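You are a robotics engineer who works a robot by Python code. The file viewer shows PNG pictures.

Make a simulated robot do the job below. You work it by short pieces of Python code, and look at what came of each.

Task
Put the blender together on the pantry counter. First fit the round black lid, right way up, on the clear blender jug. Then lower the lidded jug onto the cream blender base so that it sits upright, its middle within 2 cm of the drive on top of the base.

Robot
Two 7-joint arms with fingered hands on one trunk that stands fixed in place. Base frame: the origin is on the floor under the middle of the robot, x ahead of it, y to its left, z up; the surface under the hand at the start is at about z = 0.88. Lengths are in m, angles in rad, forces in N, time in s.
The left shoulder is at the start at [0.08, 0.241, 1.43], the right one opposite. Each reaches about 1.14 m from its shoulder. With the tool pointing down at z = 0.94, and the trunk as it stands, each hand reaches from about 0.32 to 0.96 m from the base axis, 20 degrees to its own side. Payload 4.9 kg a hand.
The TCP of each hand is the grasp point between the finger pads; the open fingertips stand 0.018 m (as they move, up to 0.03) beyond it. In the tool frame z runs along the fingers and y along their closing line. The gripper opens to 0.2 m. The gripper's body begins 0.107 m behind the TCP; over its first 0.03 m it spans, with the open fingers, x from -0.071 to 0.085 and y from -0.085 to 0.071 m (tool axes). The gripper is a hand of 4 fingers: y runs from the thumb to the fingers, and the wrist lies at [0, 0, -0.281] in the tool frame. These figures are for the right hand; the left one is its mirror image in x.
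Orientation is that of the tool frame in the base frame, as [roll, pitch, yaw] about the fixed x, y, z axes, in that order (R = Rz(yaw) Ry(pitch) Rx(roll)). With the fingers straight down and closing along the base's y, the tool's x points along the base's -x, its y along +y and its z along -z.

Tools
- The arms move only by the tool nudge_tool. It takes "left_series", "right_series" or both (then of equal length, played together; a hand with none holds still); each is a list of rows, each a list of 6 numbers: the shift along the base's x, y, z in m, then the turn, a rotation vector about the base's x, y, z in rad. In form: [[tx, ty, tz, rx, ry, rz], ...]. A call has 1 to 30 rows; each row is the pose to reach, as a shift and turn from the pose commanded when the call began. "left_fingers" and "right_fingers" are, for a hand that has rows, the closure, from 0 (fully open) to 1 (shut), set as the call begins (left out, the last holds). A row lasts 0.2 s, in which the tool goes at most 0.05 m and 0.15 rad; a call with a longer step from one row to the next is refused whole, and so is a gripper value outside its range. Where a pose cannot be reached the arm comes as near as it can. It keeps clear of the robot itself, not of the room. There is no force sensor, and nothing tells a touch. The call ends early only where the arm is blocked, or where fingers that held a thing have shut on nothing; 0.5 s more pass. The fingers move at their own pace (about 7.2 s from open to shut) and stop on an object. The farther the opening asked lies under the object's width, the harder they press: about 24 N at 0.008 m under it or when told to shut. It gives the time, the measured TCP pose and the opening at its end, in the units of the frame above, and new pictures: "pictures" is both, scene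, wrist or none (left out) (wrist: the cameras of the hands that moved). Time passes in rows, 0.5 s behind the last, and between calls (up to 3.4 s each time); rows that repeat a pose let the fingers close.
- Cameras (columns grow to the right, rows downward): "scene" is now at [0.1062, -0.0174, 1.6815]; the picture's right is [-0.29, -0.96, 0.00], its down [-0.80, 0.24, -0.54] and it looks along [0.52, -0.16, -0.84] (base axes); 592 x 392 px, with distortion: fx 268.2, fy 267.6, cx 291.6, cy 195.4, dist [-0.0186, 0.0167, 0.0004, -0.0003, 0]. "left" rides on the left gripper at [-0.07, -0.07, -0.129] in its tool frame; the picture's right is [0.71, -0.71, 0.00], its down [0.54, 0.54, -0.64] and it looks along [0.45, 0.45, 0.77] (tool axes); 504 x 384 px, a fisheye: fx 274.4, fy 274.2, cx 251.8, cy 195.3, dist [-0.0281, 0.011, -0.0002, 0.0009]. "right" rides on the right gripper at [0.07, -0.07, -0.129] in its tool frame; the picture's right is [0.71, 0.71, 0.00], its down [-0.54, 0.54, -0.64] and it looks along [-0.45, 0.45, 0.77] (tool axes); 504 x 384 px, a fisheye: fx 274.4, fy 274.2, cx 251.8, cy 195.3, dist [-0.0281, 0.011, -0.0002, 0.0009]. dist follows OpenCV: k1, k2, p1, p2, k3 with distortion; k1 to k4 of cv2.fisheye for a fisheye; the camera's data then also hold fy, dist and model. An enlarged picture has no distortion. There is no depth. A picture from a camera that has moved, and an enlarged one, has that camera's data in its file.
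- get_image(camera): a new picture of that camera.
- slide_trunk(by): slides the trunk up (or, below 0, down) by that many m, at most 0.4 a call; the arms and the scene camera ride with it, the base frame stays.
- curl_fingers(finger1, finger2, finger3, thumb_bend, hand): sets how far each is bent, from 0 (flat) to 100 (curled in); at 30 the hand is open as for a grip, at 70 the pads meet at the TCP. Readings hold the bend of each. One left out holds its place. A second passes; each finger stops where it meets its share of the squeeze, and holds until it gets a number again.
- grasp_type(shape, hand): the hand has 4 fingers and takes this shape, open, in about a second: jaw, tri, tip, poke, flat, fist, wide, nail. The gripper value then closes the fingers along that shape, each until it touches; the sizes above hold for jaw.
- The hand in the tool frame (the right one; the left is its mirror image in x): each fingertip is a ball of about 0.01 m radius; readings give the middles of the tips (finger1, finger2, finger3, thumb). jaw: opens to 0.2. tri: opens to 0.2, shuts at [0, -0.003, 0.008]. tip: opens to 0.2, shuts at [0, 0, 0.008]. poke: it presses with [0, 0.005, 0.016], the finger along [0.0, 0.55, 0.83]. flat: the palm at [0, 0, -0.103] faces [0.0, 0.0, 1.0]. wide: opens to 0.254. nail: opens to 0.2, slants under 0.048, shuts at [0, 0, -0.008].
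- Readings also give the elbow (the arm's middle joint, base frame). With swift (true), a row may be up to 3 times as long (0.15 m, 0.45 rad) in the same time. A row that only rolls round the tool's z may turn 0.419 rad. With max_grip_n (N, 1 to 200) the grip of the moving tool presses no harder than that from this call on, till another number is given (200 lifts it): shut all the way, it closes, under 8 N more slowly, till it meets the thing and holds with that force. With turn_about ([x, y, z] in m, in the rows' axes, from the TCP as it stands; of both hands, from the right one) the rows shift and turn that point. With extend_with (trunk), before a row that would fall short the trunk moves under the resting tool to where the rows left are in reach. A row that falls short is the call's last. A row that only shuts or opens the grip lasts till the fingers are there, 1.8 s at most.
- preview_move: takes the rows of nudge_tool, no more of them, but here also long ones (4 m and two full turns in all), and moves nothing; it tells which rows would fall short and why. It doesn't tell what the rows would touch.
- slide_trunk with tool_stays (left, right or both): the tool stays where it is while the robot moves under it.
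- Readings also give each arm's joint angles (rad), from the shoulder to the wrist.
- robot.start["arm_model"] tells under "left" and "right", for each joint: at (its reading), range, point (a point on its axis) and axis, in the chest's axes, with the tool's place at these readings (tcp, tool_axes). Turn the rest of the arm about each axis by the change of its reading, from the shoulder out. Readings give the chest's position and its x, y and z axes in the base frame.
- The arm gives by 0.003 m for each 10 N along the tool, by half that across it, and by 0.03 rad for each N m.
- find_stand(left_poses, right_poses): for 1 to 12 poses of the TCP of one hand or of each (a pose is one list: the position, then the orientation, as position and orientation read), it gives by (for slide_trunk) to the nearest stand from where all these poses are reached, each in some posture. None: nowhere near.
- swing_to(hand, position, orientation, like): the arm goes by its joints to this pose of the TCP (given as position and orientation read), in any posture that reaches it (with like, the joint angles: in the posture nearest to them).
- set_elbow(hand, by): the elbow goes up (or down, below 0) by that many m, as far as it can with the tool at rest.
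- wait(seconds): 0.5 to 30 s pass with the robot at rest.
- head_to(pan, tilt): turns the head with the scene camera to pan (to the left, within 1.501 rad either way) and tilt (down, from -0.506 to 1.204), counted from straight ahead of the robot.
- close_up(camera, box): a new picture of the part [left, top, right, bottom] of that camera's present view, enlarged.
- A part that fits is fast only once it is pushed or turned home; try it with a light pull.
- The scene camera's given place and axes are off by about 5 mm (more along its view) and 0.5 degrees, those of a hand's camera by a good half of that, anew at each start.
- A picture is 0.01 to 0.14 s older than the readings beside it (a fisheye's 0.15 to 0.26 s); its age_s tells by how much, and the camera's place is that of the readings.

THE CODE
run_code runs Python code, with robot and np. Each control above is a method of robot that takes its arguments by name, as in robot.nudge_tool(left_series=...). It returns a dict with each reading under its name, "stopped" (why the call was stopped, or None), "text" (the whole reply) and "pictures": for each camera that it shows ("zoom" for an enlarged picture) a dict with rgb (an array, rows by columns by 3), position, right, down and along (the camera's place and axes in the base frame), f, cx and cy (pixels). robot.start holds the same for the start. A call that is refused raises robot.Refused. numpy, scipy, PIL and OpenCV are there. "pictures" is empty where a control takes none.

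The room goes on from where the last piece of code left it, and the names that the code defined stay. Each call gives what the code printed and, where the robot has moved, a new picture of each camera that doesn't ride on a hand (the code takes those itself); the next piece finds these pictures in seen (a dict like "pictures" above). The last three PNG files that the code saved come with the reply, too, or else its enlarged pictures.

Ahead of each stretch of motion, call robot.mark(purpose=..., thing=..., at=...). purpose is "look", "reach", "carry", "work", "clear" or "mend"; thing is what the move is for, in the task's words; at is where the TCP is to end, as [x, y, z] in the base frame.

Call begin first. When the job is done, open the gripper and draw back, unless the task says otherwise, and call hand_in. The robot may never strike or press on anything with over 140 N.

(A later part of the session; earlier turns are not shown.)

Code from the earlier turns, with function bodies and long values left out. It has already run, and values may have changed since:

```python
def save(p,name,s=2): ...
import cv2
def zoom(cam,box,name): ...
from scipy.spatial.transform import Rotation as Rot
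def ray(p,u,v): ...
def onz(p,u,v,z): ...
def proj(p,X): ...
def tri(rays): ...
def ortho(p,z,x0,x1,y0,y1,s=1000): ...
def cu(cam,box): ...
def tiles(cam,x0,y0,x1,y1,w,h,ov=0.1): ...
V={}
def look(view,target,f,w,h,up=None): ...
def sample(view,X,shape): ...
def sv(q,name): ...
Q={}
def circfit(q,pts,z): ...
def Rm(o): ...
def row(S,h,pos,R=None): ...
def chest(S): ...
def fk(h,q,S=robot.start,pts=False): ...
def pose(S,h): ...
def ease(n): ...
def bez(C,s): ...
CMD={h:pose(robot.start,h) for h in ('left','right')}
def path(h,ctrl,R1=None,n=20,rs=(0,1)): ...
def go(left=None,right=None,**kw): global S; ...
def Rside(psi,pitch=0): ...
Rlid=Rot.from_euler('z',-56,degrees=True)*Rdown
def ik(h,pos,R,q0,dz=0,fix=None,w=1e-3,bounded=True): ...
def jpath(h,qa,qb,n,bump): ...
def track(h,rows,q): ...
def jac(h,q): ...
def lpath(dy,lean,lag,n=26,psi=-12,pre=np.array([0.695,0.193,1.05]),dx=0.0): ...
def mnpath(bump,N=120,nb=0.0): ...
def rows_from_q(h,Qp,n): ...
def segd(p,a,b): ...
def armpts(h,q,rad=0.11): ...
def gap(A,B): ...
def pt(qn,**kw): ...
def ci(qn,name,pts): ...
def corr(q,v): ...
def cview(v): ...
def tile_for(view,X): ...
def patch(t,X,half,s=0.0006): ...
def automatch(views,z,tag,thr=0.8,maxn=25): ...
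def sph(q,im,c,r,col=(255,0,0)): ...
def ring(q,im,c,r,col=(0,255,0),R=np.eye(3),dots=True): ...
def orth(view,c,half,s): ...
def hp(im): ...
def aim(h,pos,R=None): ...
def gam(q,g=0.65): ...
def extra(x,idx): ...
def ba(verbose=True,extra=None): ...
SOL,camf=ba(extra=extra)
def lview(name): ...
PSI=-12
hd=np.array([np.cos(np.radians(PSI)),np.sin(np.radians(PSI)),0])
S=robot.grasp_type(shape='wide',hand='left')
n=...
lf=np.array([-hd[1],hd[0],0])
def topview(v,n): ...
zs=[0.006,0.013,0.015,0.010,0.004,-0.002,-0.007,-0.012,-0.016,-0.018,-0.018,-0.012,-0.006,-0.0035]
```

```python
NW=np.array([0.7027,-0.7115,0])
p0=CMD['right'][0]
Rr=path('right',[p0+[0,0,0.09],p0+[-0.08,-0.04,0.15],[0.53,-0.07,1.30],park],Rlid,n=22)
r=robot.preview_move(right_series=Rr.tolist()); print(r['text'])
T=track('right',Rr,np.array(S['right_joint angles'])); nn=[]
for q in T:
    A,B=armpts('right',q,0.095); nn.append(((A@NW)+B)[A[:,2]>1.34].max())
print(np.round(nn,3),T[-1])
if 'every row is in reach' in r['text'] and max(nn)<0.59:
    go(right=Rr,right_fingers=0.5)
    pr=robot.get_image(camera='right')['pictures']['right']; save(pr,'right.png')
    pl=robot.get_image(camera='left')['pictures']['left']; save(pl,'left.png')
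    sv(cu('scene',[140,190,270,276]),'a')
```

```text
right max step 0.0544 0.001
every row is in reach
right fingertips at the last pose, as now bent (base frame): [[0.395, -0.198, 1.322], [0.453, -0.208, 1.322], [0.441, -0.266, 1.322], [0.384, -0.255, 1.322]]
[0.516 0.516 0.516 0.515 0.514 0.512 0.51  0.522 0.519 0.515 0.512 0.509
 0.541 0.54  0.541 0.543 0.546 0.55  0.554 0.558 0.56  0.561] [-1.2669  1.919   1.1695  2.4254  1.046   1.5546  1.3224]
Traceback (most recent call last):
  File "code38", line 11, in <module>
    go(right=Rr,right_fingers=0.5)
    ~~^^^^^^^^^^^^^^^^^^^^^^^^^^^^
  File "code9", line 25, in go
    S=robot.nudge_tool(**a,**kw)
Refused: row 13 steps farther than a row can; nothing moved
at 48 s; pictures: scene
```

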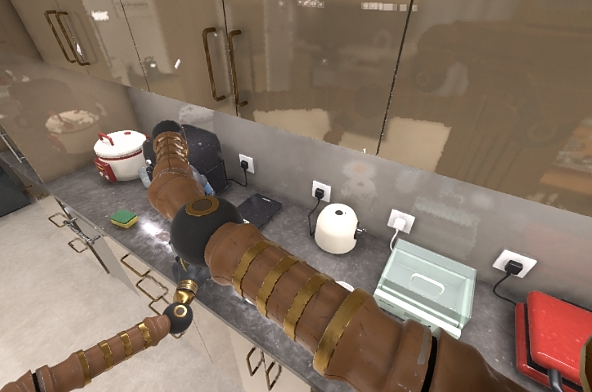

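```python
Rr=path('right',[p0+[0,0,0.09],p0+[-0.08,-0.04,0.15],[0.53,-0.07,1.30],park],Rlid,n=25)
go(right=Rr,right_fingers=0.5)
pr=robot.get_image(camera='right')['pictures']['right']; save(pr,'right.png')
pl=robot.get_image(camera='left')['pictures']['left']; save(pl,'left.png')
sv(cu('scene',[140,190,270,276]),'a')
```

```text
right max step 0.0479 0.001
right cmd [ 0.42 -0.23  1.33] err [-0.0039 -0.0022  0.0018] [-0.0048 -0.0001  0.0008]
stopped None
t: 53.6
left_position: [0.8271, 0.16, 0.9861]
left_orientation: [-1.579, 0.78, -1.782]
left_grip_width: 0.171
left_shape: wide
left_bend: [31.0, 37.0, 42.0, 35.0]
left_fingertips: [[-0.1085, 0.0027, 0.0058], [-0.0029, 0.0916, 0.0089], [0.0814, -0.0003, 0.009], [-0.0003, -0.0974, 0.0096]]
left_joint angles: [0.983, 0.939, -2.059, 1.66, -1.042, -0.813, -1.894]
left_elbow: [0.3044, 0.5133, 1.1523]
right_position: [0.4161, -0.2322, 1.3318]
right_orientation: [-3.139, 0.004, 2.165]
right_grip_width: 0.1011
right_shape: jaw
right_bend: [50.0, 50.0, 50.0, 50.0]
right_fingertips: [[0.0594, -0.0002, 0.0086], [0.0005, 0.0592, 0.0087], [-0.0584, -0.0005, 0.0074], [0.0001, -0.0611, 0.0083]]
right_joint angles: [-1.223, 1.822, 1.126, 2.431, 1.073, 1.649, 1.262]
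right_elbow: [0.2618, 0.1485, 1.5593]
right joints allow a turn about the tool's z of: [1.92, 0.0]
trunk travel left (down, up): [-0.448, 0.392]
chest position: [0.0052, 0.0037, 1.4304]
chest axes: [[1.0, 0.0, -0.0036], [0.0, 1.0, -0.0019], [0.0036, 0.0019, 1.0]]
head pan, tilt: [-0.202, 0.649]
at 54 s; pictures: scene, right.png, left.png, a.png
```

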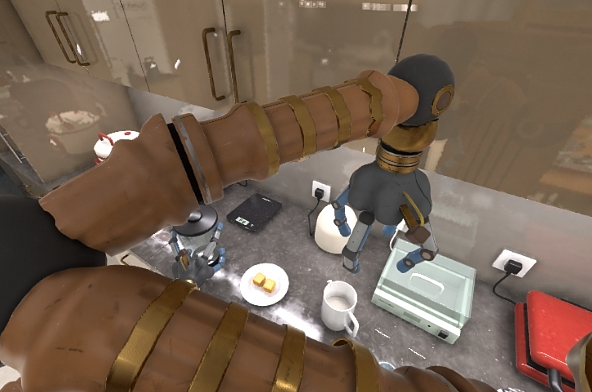

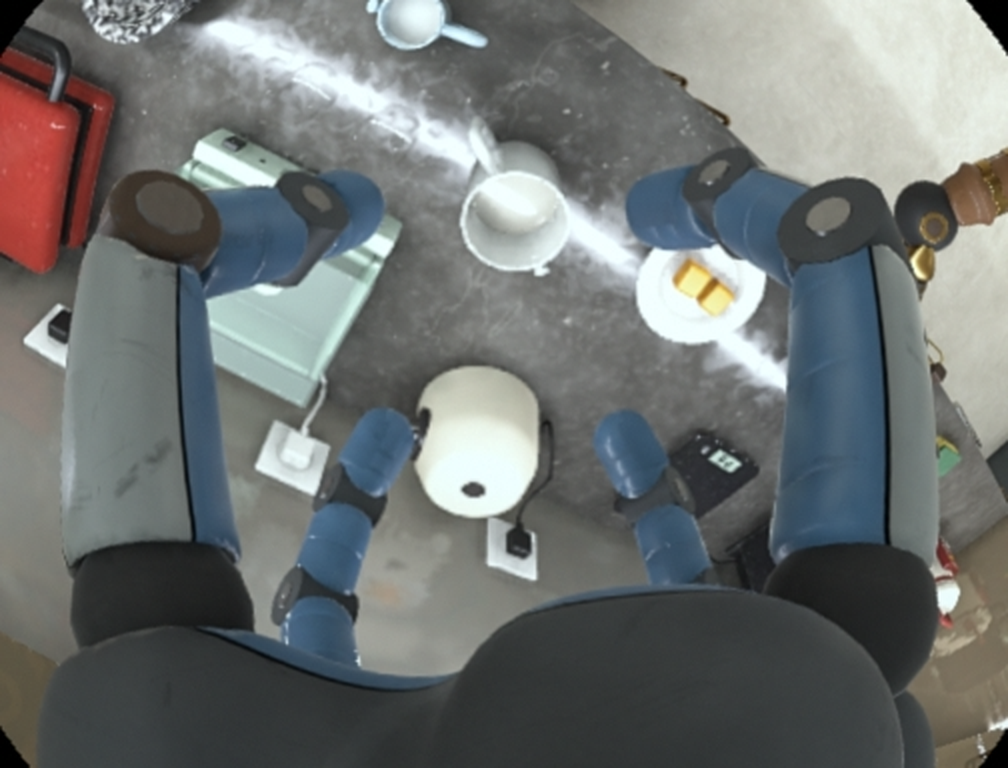

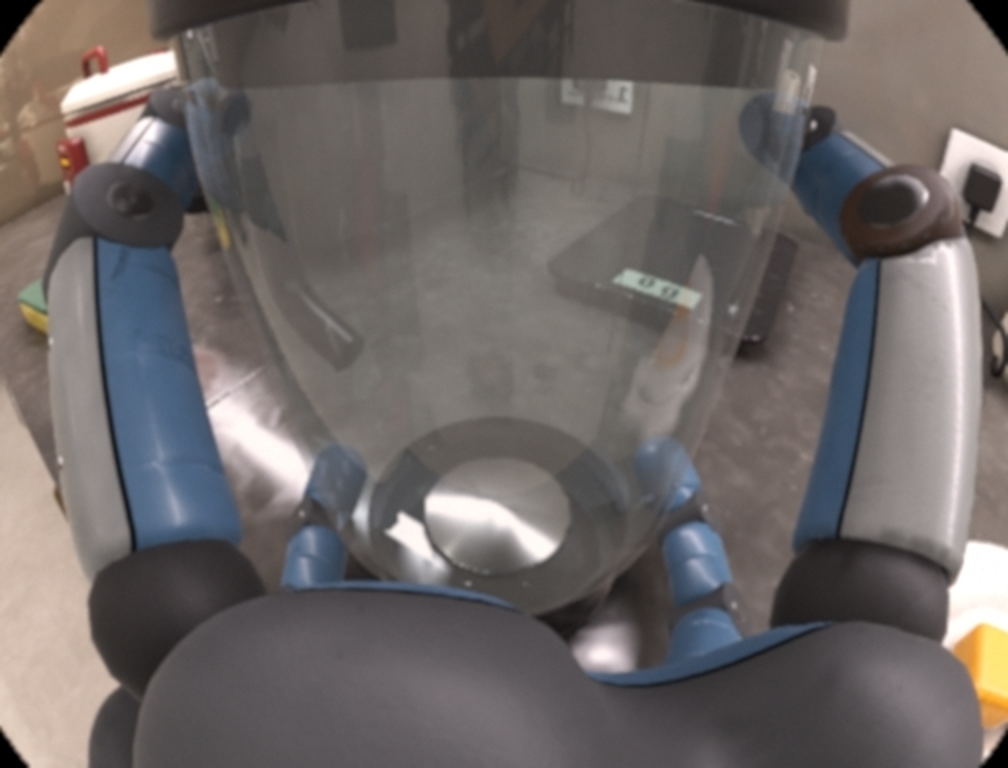

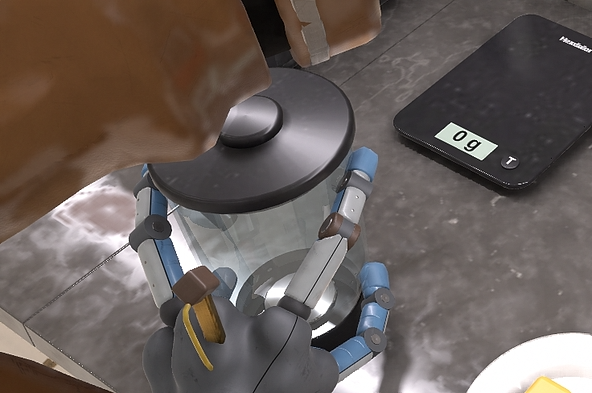

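```python
V['r4']=dict(full=pr,tiles=[cu('right',[195,175,285,265]),cu('right',[215,60,300,145]),cu('right',[320,190,404,274]),cu('right',[215,230,299,314])],pose=pose(S,'right'))
V['l13']=dict(full=pl,tiles=[cu('left',[175,190,325,330])],pose=pose(S,'left'))
Q['base_r4']=look(V['r4'],[0.826,-0.351,0.98],2400,900,800,up=[0,0,1]); q=corr(Q['base_r4'],'r4'); im=q['rgb'].copy()
for k in ('drive','top','bot'): ring(q,im,[*SOL['gbase'],SOL['kbase.'+k][0]],SOL['kbase.'+k][1])
sv(im,'a')
Q['pit_r4']=look(V['r4'],[0.507,-0.241,1.0],1600,600,600); q=corr(Q['pit_r4'],'r4'); im=q['rgb'].copy(); ring(q,im,[*SOL['gpit'],SOL['kpit.rim'][0]],SOL['kpit.rim'][1]); sv(im,'b')
q=corr(Q['base_r3'],'r3'); im=q['rgb'].copy()
for k in ('drive','top','bot'): ring(q,im,[*SOL['gbase'],SOL['kbase.'+k][0]],SOL['kbase.'+k][1])
sv(im,'c')
pL,RL=pose(S,'left'); jb=RL.inv().apply(np.array([0.8268,0.1641,0.882])-pL); print('jug foot in tool frame',jb)
for psi in (-30,-36,-42):
    Rz=Rot.from_euler('z',psi-PSI,degrees=True); tgt=np.array([*SOL['gbase'],1.030+0.035])-(Rz*RL).apply(jb)
    pc,Rc=aim('left',tgt,Rz*RL); p0=CMD['left'][0]
    L=path('left',[p0+[0,0,0.10],p0+[0,0,0.25],pc+[0,0.22,0.04],pc+[0,0.02,0.04],pc],Rc,n=30,rs=(0.2,0.95))
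    T=track('left',L,np.array(S['left_joint angles'])); RA=armpts('right',np.array(S['right_joint angles']),0.09)
    print(psi,tgt,T[-1].round(2),'gap',min(gap(armpts('left',q),RA) for q in T).round(3))
    print(robot.preview_move(left_series=L[1:].tolist()+[list(L[-1]-[0,0,0.04,0,0,0])])['text'])
```

```text
jug foot in tool frame [ 0.0704  0.0768 -0.0005]
left max step 0.0428 0.021
-30 [ 0.8248 -0.3553  1.1691] [-0.05  1.16 -1.64  1.36 -0.5  -0.94 -2.18] gap 0.066
every row is in reach
left fingertips at the last pose, as now bent (base frame): [[0.868, -0.289, 1.205], [0.865, -0.301, 1.068], [0.803, -0.408, 1.072], [0.797, -0.419, 1.199]]
left max step 0.0428 0.028
-36 [ 0.8244 -0.3552  1.1691] [ 0.01  1.17 -1.66  1.38 -0.53 -0.81 -2.14] gap 0.067
every row is in reach
left fingertips at the last pose, as now bent (base frame): [[0.875, -0.294, 1.205], [0.869, -0.305, 1.068], [0.797, -0.406, 1.072], [0.79, -0.416, 1.199]]
left max step 0.0428 0.035
-42 [ 0.824  -0.355   1.1691] [ 0.05  1.18 -1.67  1.38 -0.58 -0.67 -2.09] gap 0.068
every row is in reach
left fingertips at the last pose, as now bent (base frame): [[0.88, -0.299, 1.205], [0.874, -0.31, 1.068], [0.792, -0.403, 1.072], [0.784, -0.412, 1.199]]
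at 54 s; pictures: scene, a.png, b.png, c.png
```

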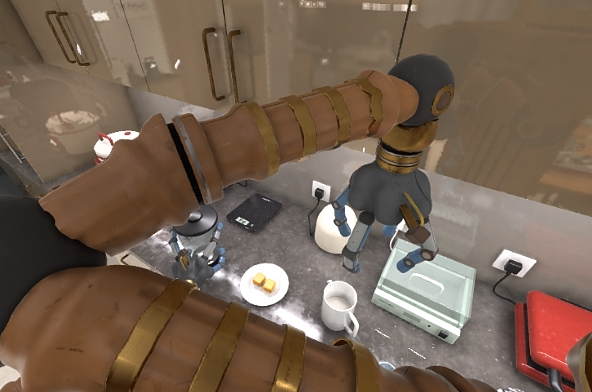

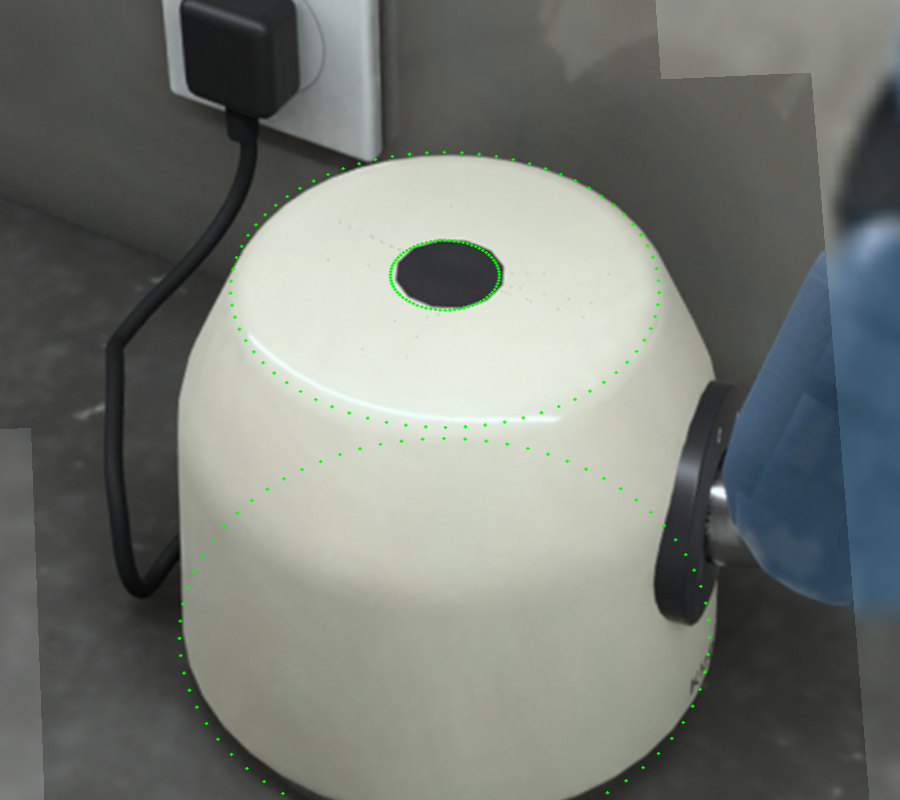

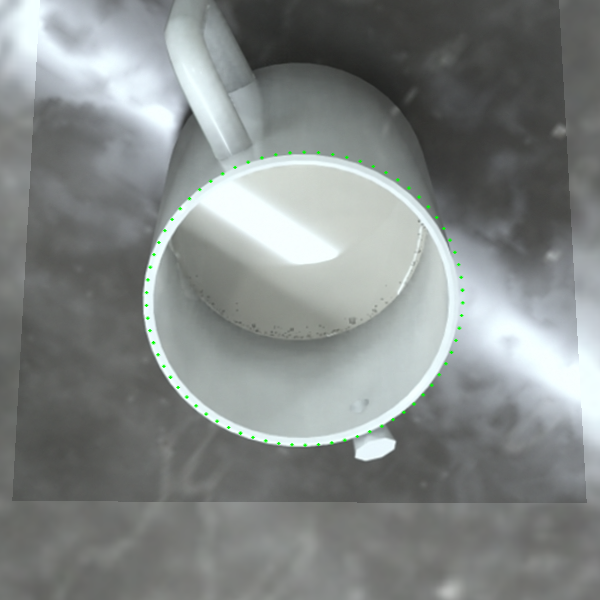

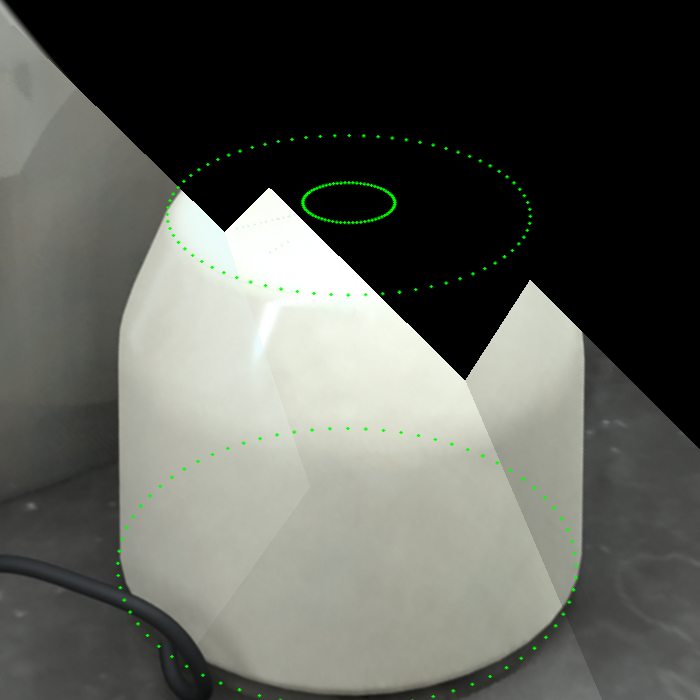

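```python
BASE=np.array([0.825,-0.352]); PSI2=-32
Rz=Rot.from_euler('z',PSI2-PSI,degrees=True); RB=Rz*RL; seat=np.array([*BASE,1.030])-RB.apply(jb)
pc,Rc=aim('left',seat+[0,0,0.03],RB)
robot.mark(purpose="carry",thing="lidded blender jug",at=seat.tolist())
ref=pl['rgb'].mean(2).astype(np.float32)
go(left=path('left',[CMD['left'][0]+[0,0,0.035]],None,n=5))
pl=robot.get_image(camera='left')['pictures']['left']; cur=pl['rgb'].mean(2).astype(np.float32)
r=cv2.matchTemplate(cur[195:305,185:315],ref[205:295,195:305],cv2.TM_CCOEFF_NORMED); _,mx,_,loc=cv2.minMaxLoc(r); print('slip px',np.array(loc)-10,mx)
if not S['stopped'] and np.abs(np.array(loc)-10).max()<=4:
    p0=CMD['left'][0]
    L=path('left',[p0+[0,0,0.14],p0+[0,-0.10,0.20],pc+[0,0.20,0.04],pc+[0,0.02,0.04],pc],Rc,n=27,rs=(0.1,0.95))
    print((L[::3,:3]+p0).round(3))
    go(left=L)
    pl=robot.get_image(camera='left')['pictures']['left']
save(pl,'left.png'); pr=robot.get_image(camera='right')['pictures']['right']; save(pr,'right.png')
```

```text
left max step 0.0104 0.0
left cmd [0.8261 0.1609 1.0217] err [0.0018 0.0012 0.0001] [-0.0043  0.0027 -0.0006]
stopped None
t: 55.3
left_position: [0.8279, 0.1621, 1.0218]
left_orientation: [-1.577, 0.784, -1.78]
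left_grip_width: 0.1711
left_shape: wide
left_bend: [31.0, 37.0, 42.0, 35.0]
left_fingertips: [[-0.1082, 0.0042, 0.0059], [-0.0029, 0.0916, 0.0089], [0.0806, 0.0003, 0.0089], [-0.0003, -0.0974, 0.0096]]
left_joint angles: [0.995, 0.983, -2.042, 1.738, -0.96, -0.827, -1.969]
left_elbow: [0.3036, 0.5223, 1.1643]
right_position: [0.4184, -0.2328, 1.3303]
right_orientation: [3.139, -0.003, 2.165]
right_grip_width: 0.1011
right_shape: jaw
right_bend: [50.0, 50.0, 50.0, 50.0]
right_fingertips: [[0.0594, -0.0002, 0.0086], [0.0005, 0.0592, 0.0087], [-0.0584, -0.0005, 0.0074], [0.0001, -0.0611, 0.0083]]
right_joint angles: [-1.22, 1.827, 1.127, 2.433, 1.075, 1.651, 1.258]
right_elbow: [0.2627, 0.1485, 1.5635]
left joints allow a turn about the tool's z of: [1.571, -6.283]
trunk travel left (down, up): [-0.448, 0.392]
chest position: [0.0069, 0.0026, 1.4294]
chest axes: [[1.0, 0.0, -0.0045], [0.0, 1.0, -0.002], [0.0045, 0.002, 1.0]]
head pan, tilt: [-0.202, 0.649]
slip px [ 0 -1] 0.8813402652740479
left max step 0.0429 0.023
[[ 0.826  0.161  1.024]
 [ 0.826  0.157  1.06 ]
 [ 0.826  0.133  1.117]
 [ 0.826  0.067  1.166]
 [ 0.825 -0.042  1.194]
 [ 0.824 -0.169  1.2  ]
 [ 0.823 -0.274  1.193]
 [ 0.823 -0.334  1.18 ]
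 [ 0.823 -0.353  1.168]]
left cmd [ 0.8229 -0.3551  1.1647] err [-0.0005 -0.0014  0.0003] [ 0.0014  0.0019 -0.0039]
stopped None
t: 61.9
left_position: [0.8224, -0.3565, 1.165]
left_orientation: [-1.578, 0.789, -2.133]
left_grip_width: 0.1716
left_shape: wide
left_bend: [31.0, 37.0, 42.0, 35.0]
left_fingertips: [[-0.1089, 0.0042, 0.0064], [-0.0029, 0.0916, 0.0089], [0.0806, 0.0003, 0.0089], [-0.0003, -0.0974, 0.0096]]
left_joint angles: [-0.023, 1.155, -1.646, 1.368, -0.517, -0.89, -2.169]
left_elbow: [0.485, 0.1922, 1.2458]
right_position: [0.419, -0.234, 1.3303]
right_orientation: [3.138, -0.003, 2.165]
right_grip_width: 0.1011
right_shape: jaw
right_bend: [50.0, 50.0, 50.0, 50.0]
right_fingertips: [[0.0594, -0.0002, 0.0086], [0.0005, 0.0592, 0.0087], [-0.0584, -0.0005, 0.0074], [0.0001, -0.0611, 0.0083]]
right_joint angles: [-1.223, 1.826, 1.124, 2.433, 1.073, 1.653, 1.26]
right_elbow: [0.2595, 0.1481, 1.5616]
left joints allow a turn about the tool's z of: [1.396, -6.283]
trunk travel left (down, up): [-0.448, 0.392]
chest position: [0.0068, -0.0001, 1.4288]
chest axes: [[1.0, 0.0, -0.005], [0.0, 1.0, 0.0003], [0.005, -0.0003, 1.0]]
head pan, tilt: [-0.202, 0.649]
at 62 s; pictures: scene, left.png, right.png
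```

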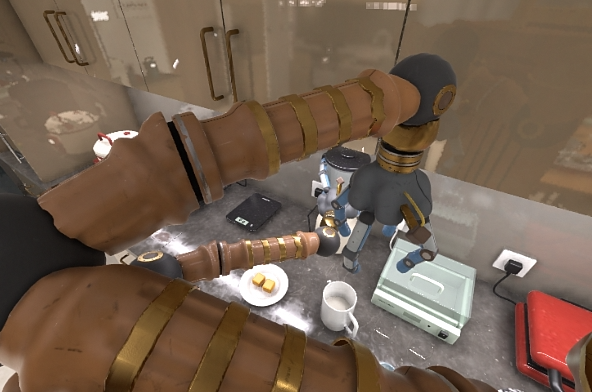

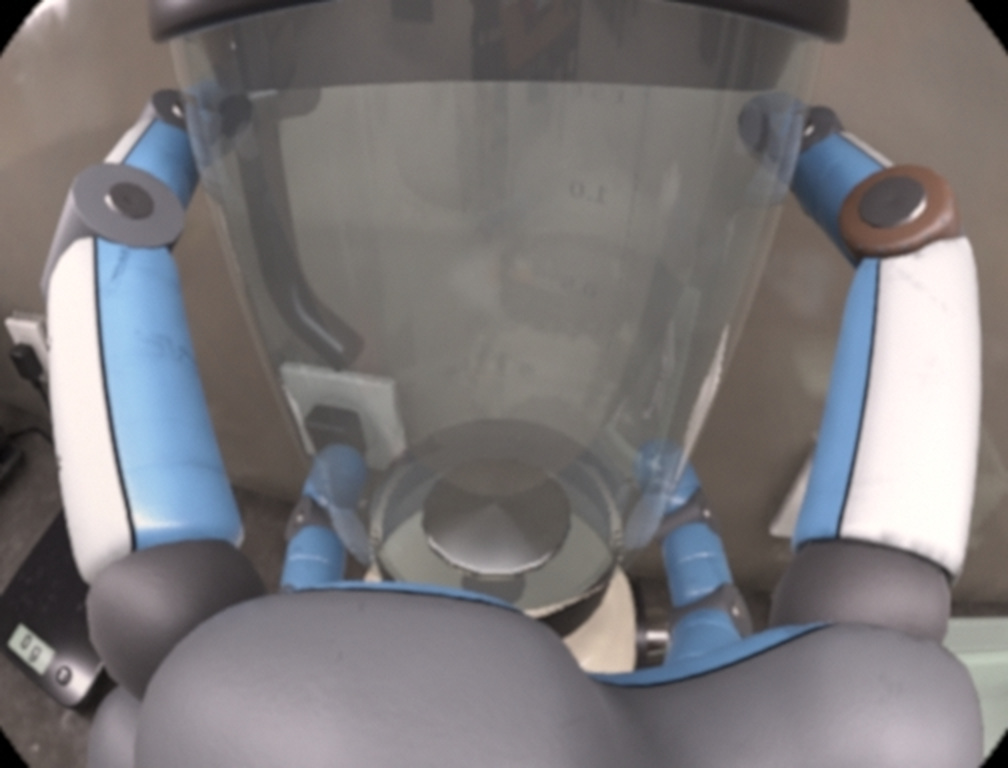

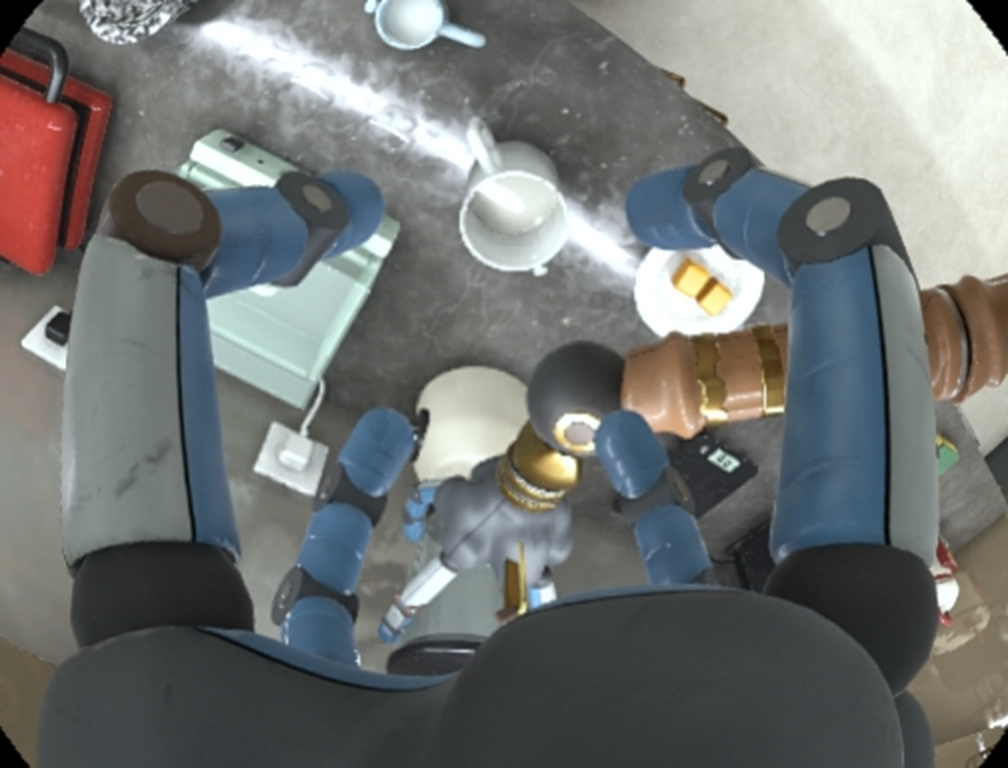

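```python
def footview(v,name):
    pl=robot.get_image(camera='left')['pictures']['left']
    V[v]=dict(full=pl,tiles=[cu('left',[170,195,335,345])],pose=pose(S,'left'))
    p,R=pose(S,'left'); foot=p+R.apply(jb); Rj=(R*RL.inv()).as_matrix(); print('foot',foot,'axis',Rj[:,2])
    q=look(cview(v),[*BASE,1.06],1800,1100,950,up=[0,0,1]); im=gam(q,0.8)
    ring(q,im,[*BASE,1.030],0.0153); ring(q,im,[*BASE,1.028],0.060); ring(q,im,foot+Rj[:,2]*0.031,0.0512,(255,0,0),Rj); sv(im,name); return q
q=footview('l14','a')
```

```text
foot [ 0.8241 -0.3518  1.0609] axis [-0.0054 -0.0072  1.    ]
at 62 s; pictures: a.png
```

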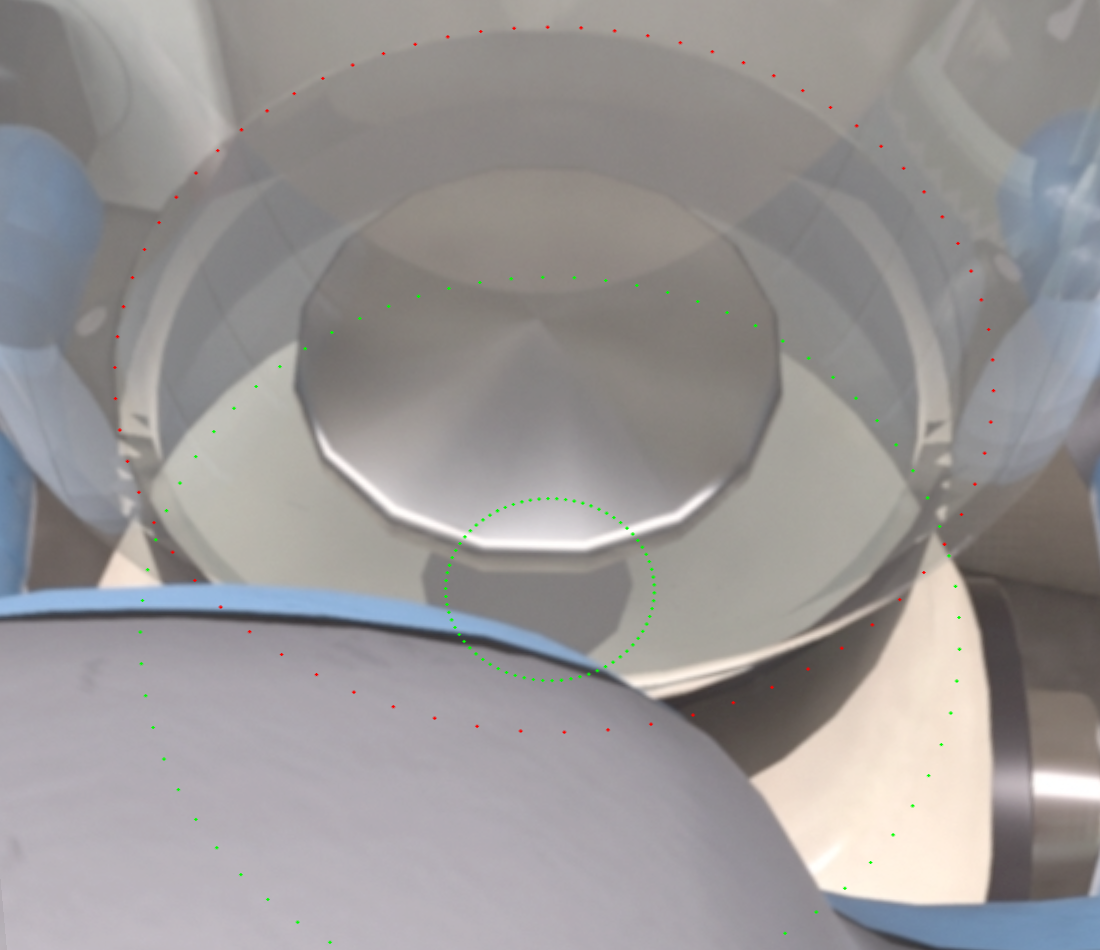

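```python
h2=np.array([np.cos(np.radians(PSI2)),np.sin(np.radians(PSI2)),0]); l2=np.array([-h2[1],h2[0],0])
pc,Rc=aim('left',seat+0.001*h2+0.001*l2+[0,0,-0.002],RB)
d=pc-CMD['left'][0]; rv=(Rc*CMD['left'][1].inv()).as_rotvec(); print(d,rv)
fz=[0.1,0.28,0.48,0.65,0.78,0.87,0.93,0.97,1.0]; fx=[0.3,0.6,0.9,1,1,1,1,1,1]
go(left=np.array([[d[0]*a,d[1]*a,d[2]*b,*(rv*a)] for a,b in zip(fx,fz)]))
q=footview('l15','a'); save(V['l15']['full'],'left.png'); sv(cu('right',[190,200,274,284]),'b')
```

```text
[ 0.0029  0.0009 -0.0329] [-0.0072  0.0054  0.0026]
left cmd [ 0.8257 -0.3542  1.1318] err [-0.0004 -0.0006  0.0042] [-0.0009  0.0058  0.0033]
stopped None
t: 64.2
left_position: [0.8253, -0.3548, 1.136]
left_orientation: [-1.582, 0.776, -2.126]
left_grip_width: 0.171
left_shape: wide
left_bend: [30.0, 37.0, 42.0, 35.0]
left_fingertips: [[-0.1088, 0.0034, 0.0062], [-0.0043, 0.0918, 0.009], [0.0795, 0.0009, 0.0093], [-0.0003, -0.0974, 0.0096]]
left_joint angles: [-0.042, 1.119, -1.649, 1.309, -0.572, -0.874, -2.115]
left_elbow: [0.4795, 0.1829, 1.2297]
right_position: [0.4178, -0.2336, 1.3301]
right_orientation: [3.138, -0.003, 2.165]
right_grip_width: 0.1011
right_shape: jaw
right_bend: [50.0, 50.0, 50.0, 50.0]
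right_fingertips: [[0.0594, -0.0002, 0.0086], [0.0005, 0.0592, 0.0087], [-0.0584, -0.0005, 0.0074], [0.0001, -0.0611, 0.0083]]
right_joint angles: [-1.223, 1.826, 1.126, 2.431, 1.075, 1.653, 1.262]
right_elbow: [0.2595, 0.1481, 1.5616]
left joints allow a turn about the tool's z of: [1.571, -6.283]
trunk travel left (down, up): [-0.448, 0.392]
chest position: [0.0062, -0.0006, 1.43]
chest axes: [[1.0, 0.0, -0.0039], [0.0, 1.0, -0.0001], [0.0039, 0.0001, 1.0]]
head pan, tilt: [-0.202, 0.649]
foot [ 0.826  -0.3511  1.0319] axis [0.0039 0.0023 1.    ]
at 64 s; pictures: scene, a.png, left.png, b.png
```

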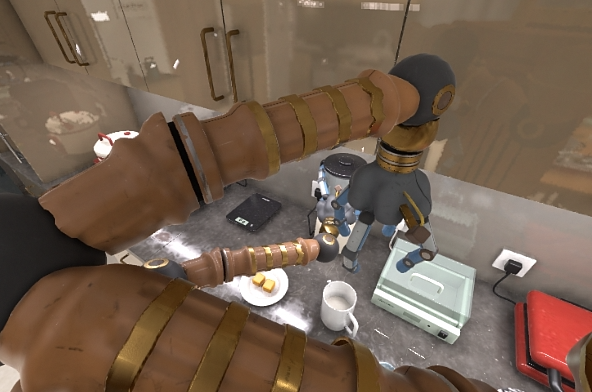

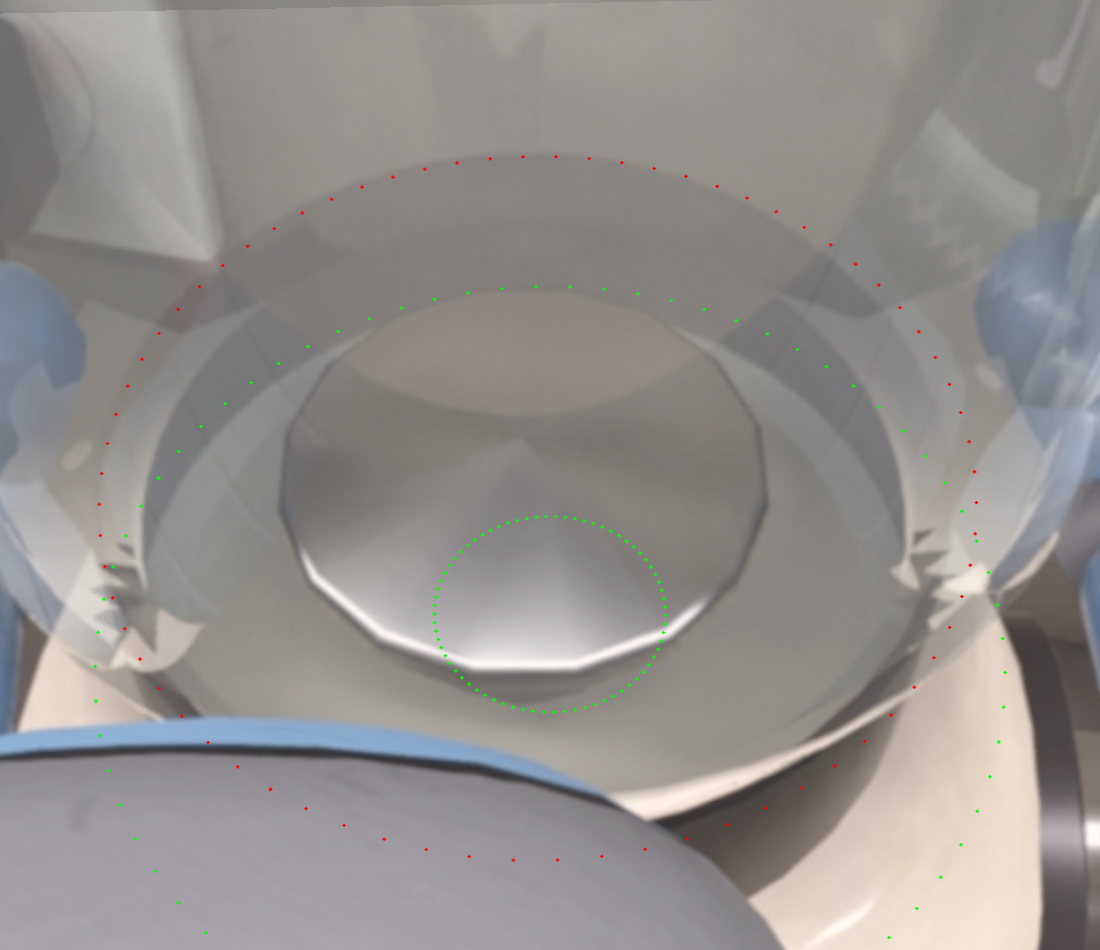

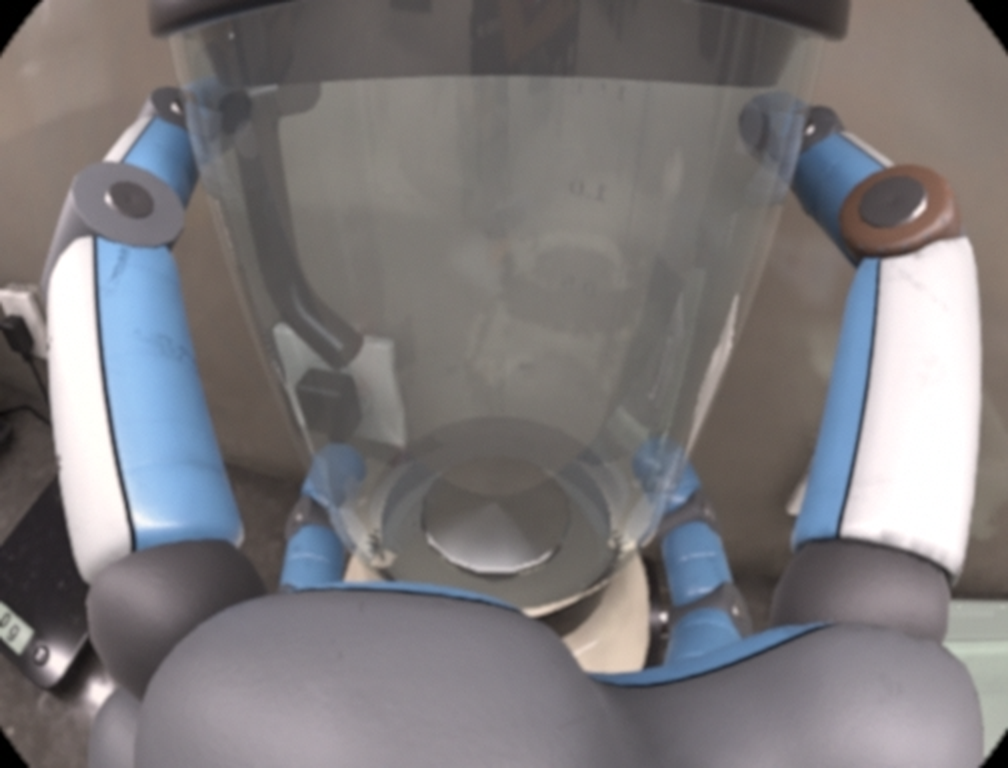

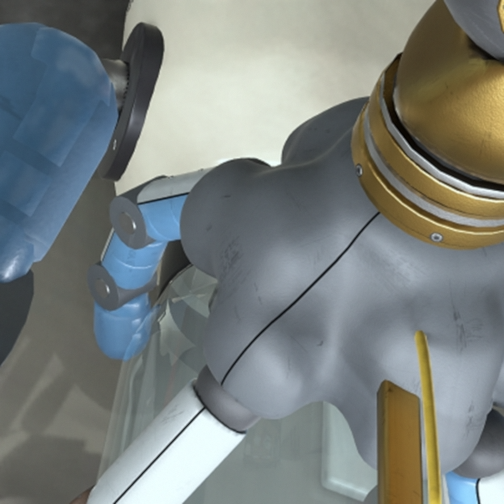

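```python
back=CMD['left'][0]-0.19*h2+0.02*l2+[0,0,0.02]
robot.mark(purpose="clear",thing="lidded blender jug",at=back.tolist())
go(left=np.array([[*(0.002*l2[:2]*a),0.003*b,0,0,0] for a,b in ((0,0.7),(0,1),(0,1),(0,1))]),left_fingers=0.02)
rad=np.linalg.norm(np.array(S['left_fingertips'])[:,:2],axis=1); print(rad)
p0=CMD['left'][0]
L=path('left',[p0-0.06*h2+0.003*l2,p0-0.13*h2+0.003*l2,back],None,n=11)
T=track('left',L,np.array(S['left_joint angles'])); RA=armpts('right',np.array(S['right_joint angles']),0.09)
PIT=(np.array([[0.507,-0.241,0.97],[0.56,-0.227,1.0]]),np.array([0.065,0.015]))
g1=min(gap(armpts('left',q,0.137),RA) for q in T); g2=min(gap(armpts('left',q,0.137),PIT) for q in T); print('gaps',g1,g2)
r=robot.preview_move(left_series=L.tolist()); print(r['text'])
if not S['stopped'] and rad.min()>0.122 and min(g1,g2)>0.02 and 'every row is in reach' in r['text']:
    go(left=L)
pl=robot.get_image(camera='left')['pictures']['left']; save(pl,'left.png'); pr=robot.get_image(camera='right')['pictures']['right']; save(pr,'right.png')
```

```text
left cmd [ 0.8257 -0.3542  1.1348] err [-0.0006 -0.0001  0.0007] [-0.0021 -0.0018  0.0043]
stopped None
t: 65.7
left_position: [0.8251, -0.3543, 1.1355]
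left_orientation: [-1.572, 0.779, -2.118]
left_grip_width: 0.2384
left_shape: wide
left_bend: [12.0, 17.0, 17.0, 11.0]
left_fingertips: [[-0.1377, 0.0002, -0.0088], [-0.0004, 0.129, -0.0038], [0.1301, -0.0004, -0.004], [-0.0005, -0.1322, -0.0074]]
left_joint angles: [-0.04, 1.115, -1.649, 1.309, -0.585, -0.876, -2.11]
left_elbow: [0.479, 0.1848, 1.2317]
right_position: [0.418, -0.2339, 1.3302]
right_orientation: [3.138, -0.003, 2.165]
right_grip_width: 0.1011
right_shape: jaw
right_bend: [50.0, 50.0, 50.0, 50.0]
right_fingertips: [[0.0594, -0.0002, 0.0086], [0.0005, 0.0592, 0.0087], [-0.0584, -0.0005, 0.0074], [0.0001, -0.0611, 0.0083]]
right_joint angles: [-1.223, 1.826, 1.126, 2.431, 1.073, 1.653, 1.262]
right_elbow: [0.2595, 0.1481, 1.5616]
left joints allow a turn about the tool's z of: [1.571, -6.283]
trunk travel left (down, up): [-0.448, 0.392]
chest position: [0.0069, -0.0002, 1.4302]
chest axes: [[1.0, 0.0, -0.0042], [0.0, 1.0, 0.0001], [0.0042, -0.0001, 1.0]]
head pan, tilt: [-0.202, 0.649]
[0.1377 0.129  0.1301 0.1322]
left max step 0.0266 0.0
gaps 0.06631242054868904 0.04134203975457734
every row is in reach
left fingertips at the last pose, as now bent (base frame): [[0.719, -0.149, 1.248], [0.719, -0.154, 1.057], [0.62, -0.314, 1.058], [0.619, -0.312, 1.246]]
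left cmd [ 0.6752 -0.2365  1.1518] err [-0.0003 -0.0001 -0.0002] [0.0002 0.0018 0.0035]
stopped None
t: 69.1
left_position: [0.6749, -0.2366, 1.1516]
left_orientation: [-1.578, 0.779, -2.123]
left_grip_width: 0.2503
left_shape: wide
left_bend: [13.0, 13.0, 13.0, 0.0]
left_fingertips: [[-0.1346, 0.0002, -0.0075], [0.0002, 0.135, -0.0073], [0.1354, 0.0002, -0.0068], [0.0, -0.1334, -0.0099]]
left_joint angles: [0.316, 1.04, -1.847, 1.937, -0.607, -1.161, -2.309]
left_elbow: [0.4555, 0.3222, 1.1922]
right_position: [0.418, -0.2331, 1.3303]
right_orientation: [3.138, -0.003, 2.165]
right_grip_width: 0.1011
right_shape: jaw
right_bend: [50.0, 50.0, 50.0, 50.0]
right_fingertips: [[0.0594, -0.0002, 0.0086], [0.0005, 0.0592, 0.0087], [-0.0584, -0.0005, 0.0074], [0.0001, -0.0611, 0.0083]]
right_joint angles: [-1.222, 1.826, 1.126, 2.431, 1.075, 1.653, 1.262]
right_elbow: [0.2595, 0.1481, 1.5616]
left joints allow a turn about the tool's z of: [1.396, -6.283]
trunk travel left (down, up): [-0.448, 0.392]
chest position: [0.006, 0.001, 1.4308]
chest axes: [[1.0, 0.0, -0.0039], [0.0, 1.0, -0.0005], [0.0039, 0.0005, 1.0]]
head pan, tilt: [-0.202, 0.649]
at 69 s; pictures: scene, left.png, right.png
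```

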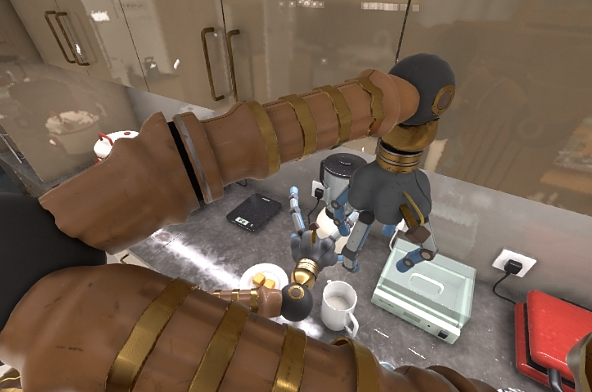

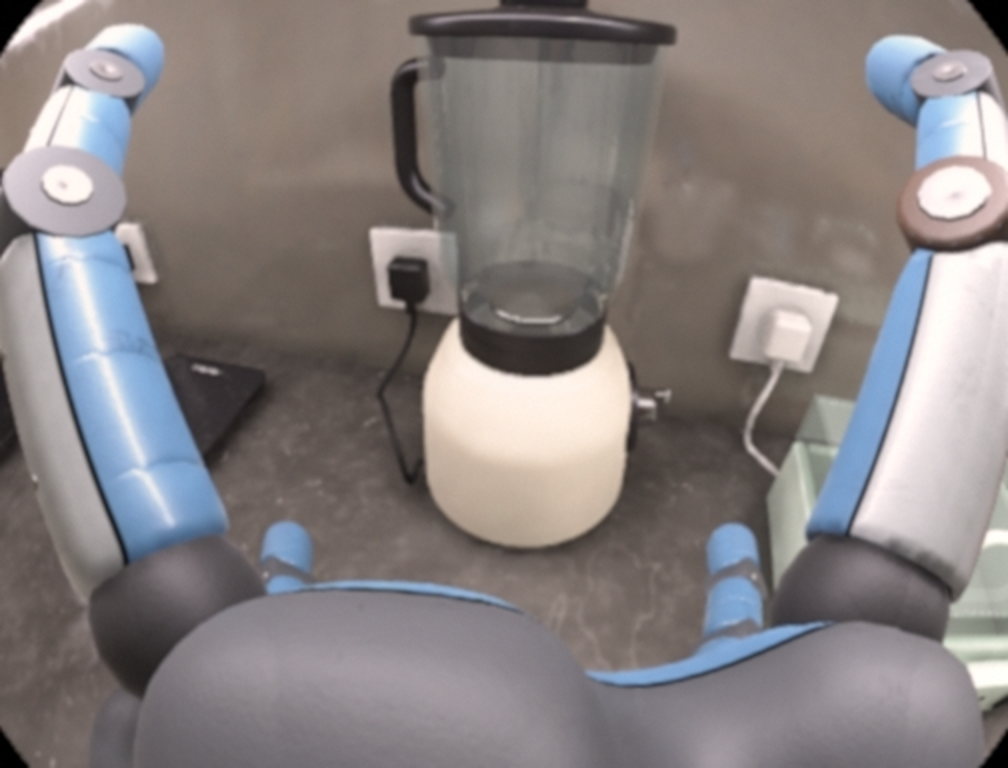

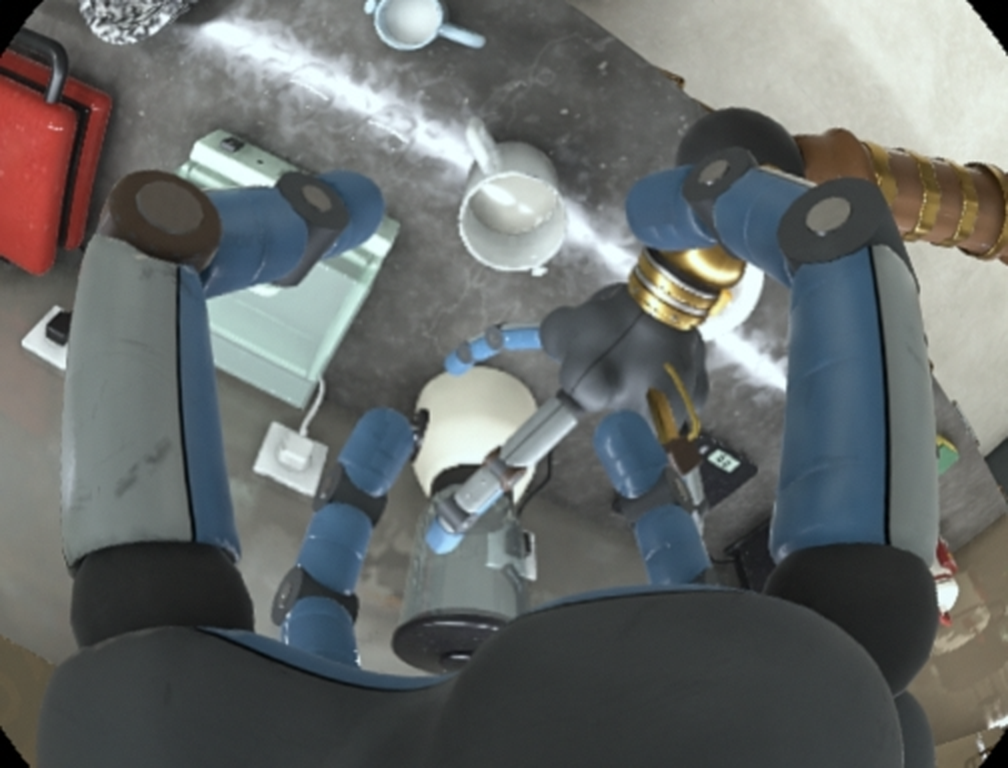

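```python
V['l16']=dict(full=pl,tiles=[cu('left',[185,0,350,150]),cu('left',[185,120,350,285])],pose=pose(S,'left'))
q=look(cview('l16'),[*BASE,1.09],1000,700,1150,up=[0,0,1]); im=q['rgb'].copy(); qf=q
for z,r in ((1.030,0.060),(1.032,0.0515),(1.063,0.0512),(1.2376,0.073)): ring(q,im,[*BASE,z],r)
sv(im,'a')
sv(cu('scene',[290,135,390,235]),'b')
sv(np.hstack([V['r4']['tiles'][0]['rgb'],cu('right',[195,175,285,265])['rgb']]),'c')
```

```text
at 69 s; pictures: a.png, b.png, c.png
```

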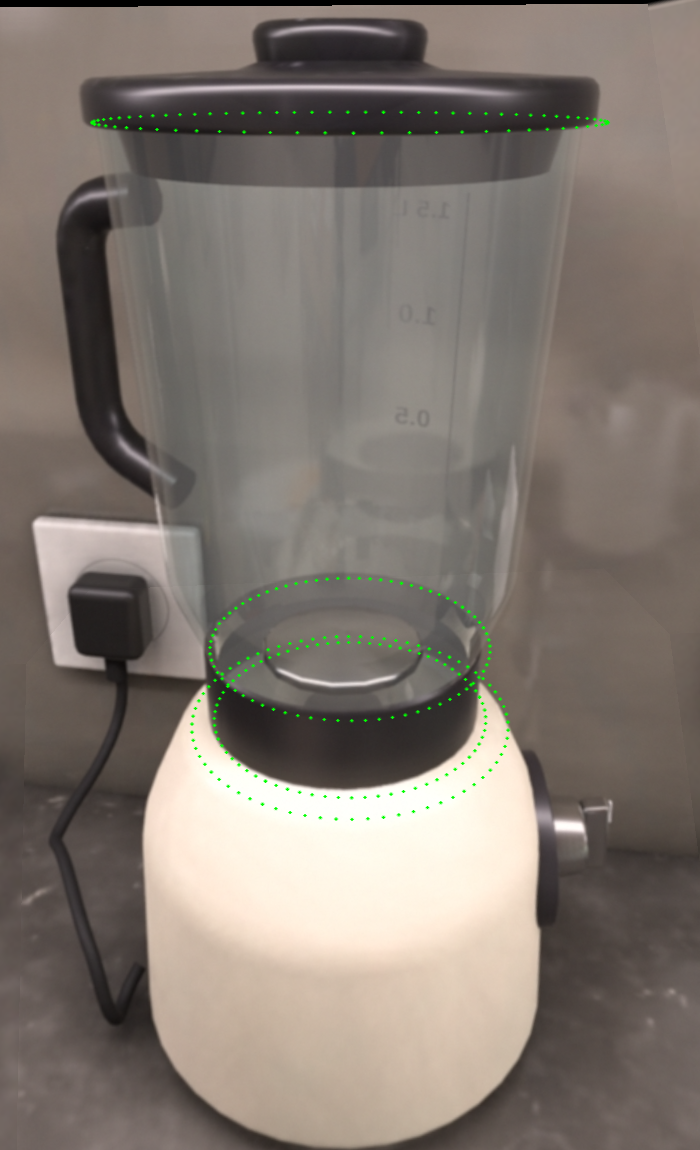

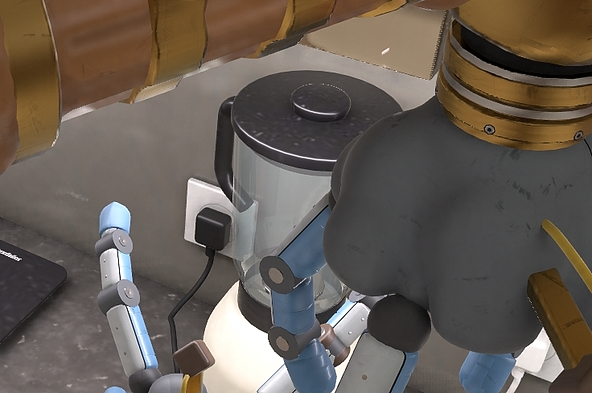

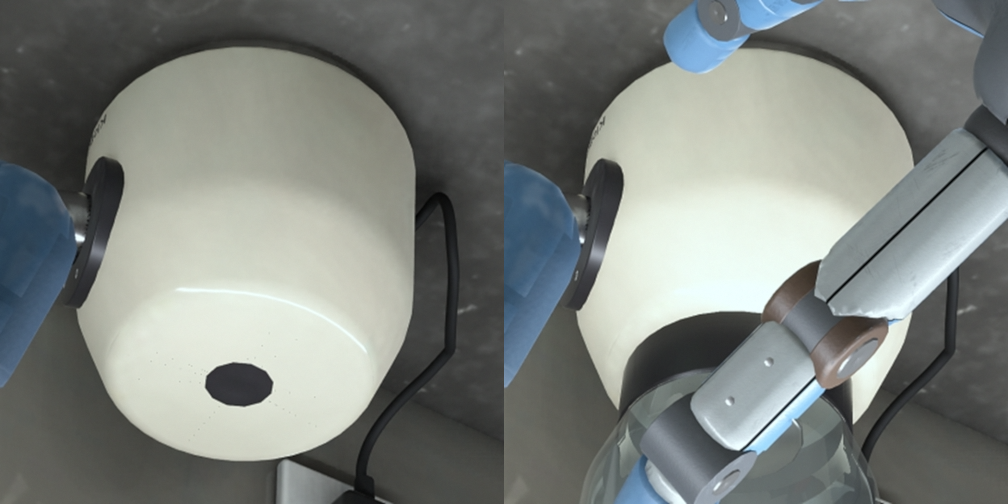

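Request:
hand_in()

```text
Handed in.
```

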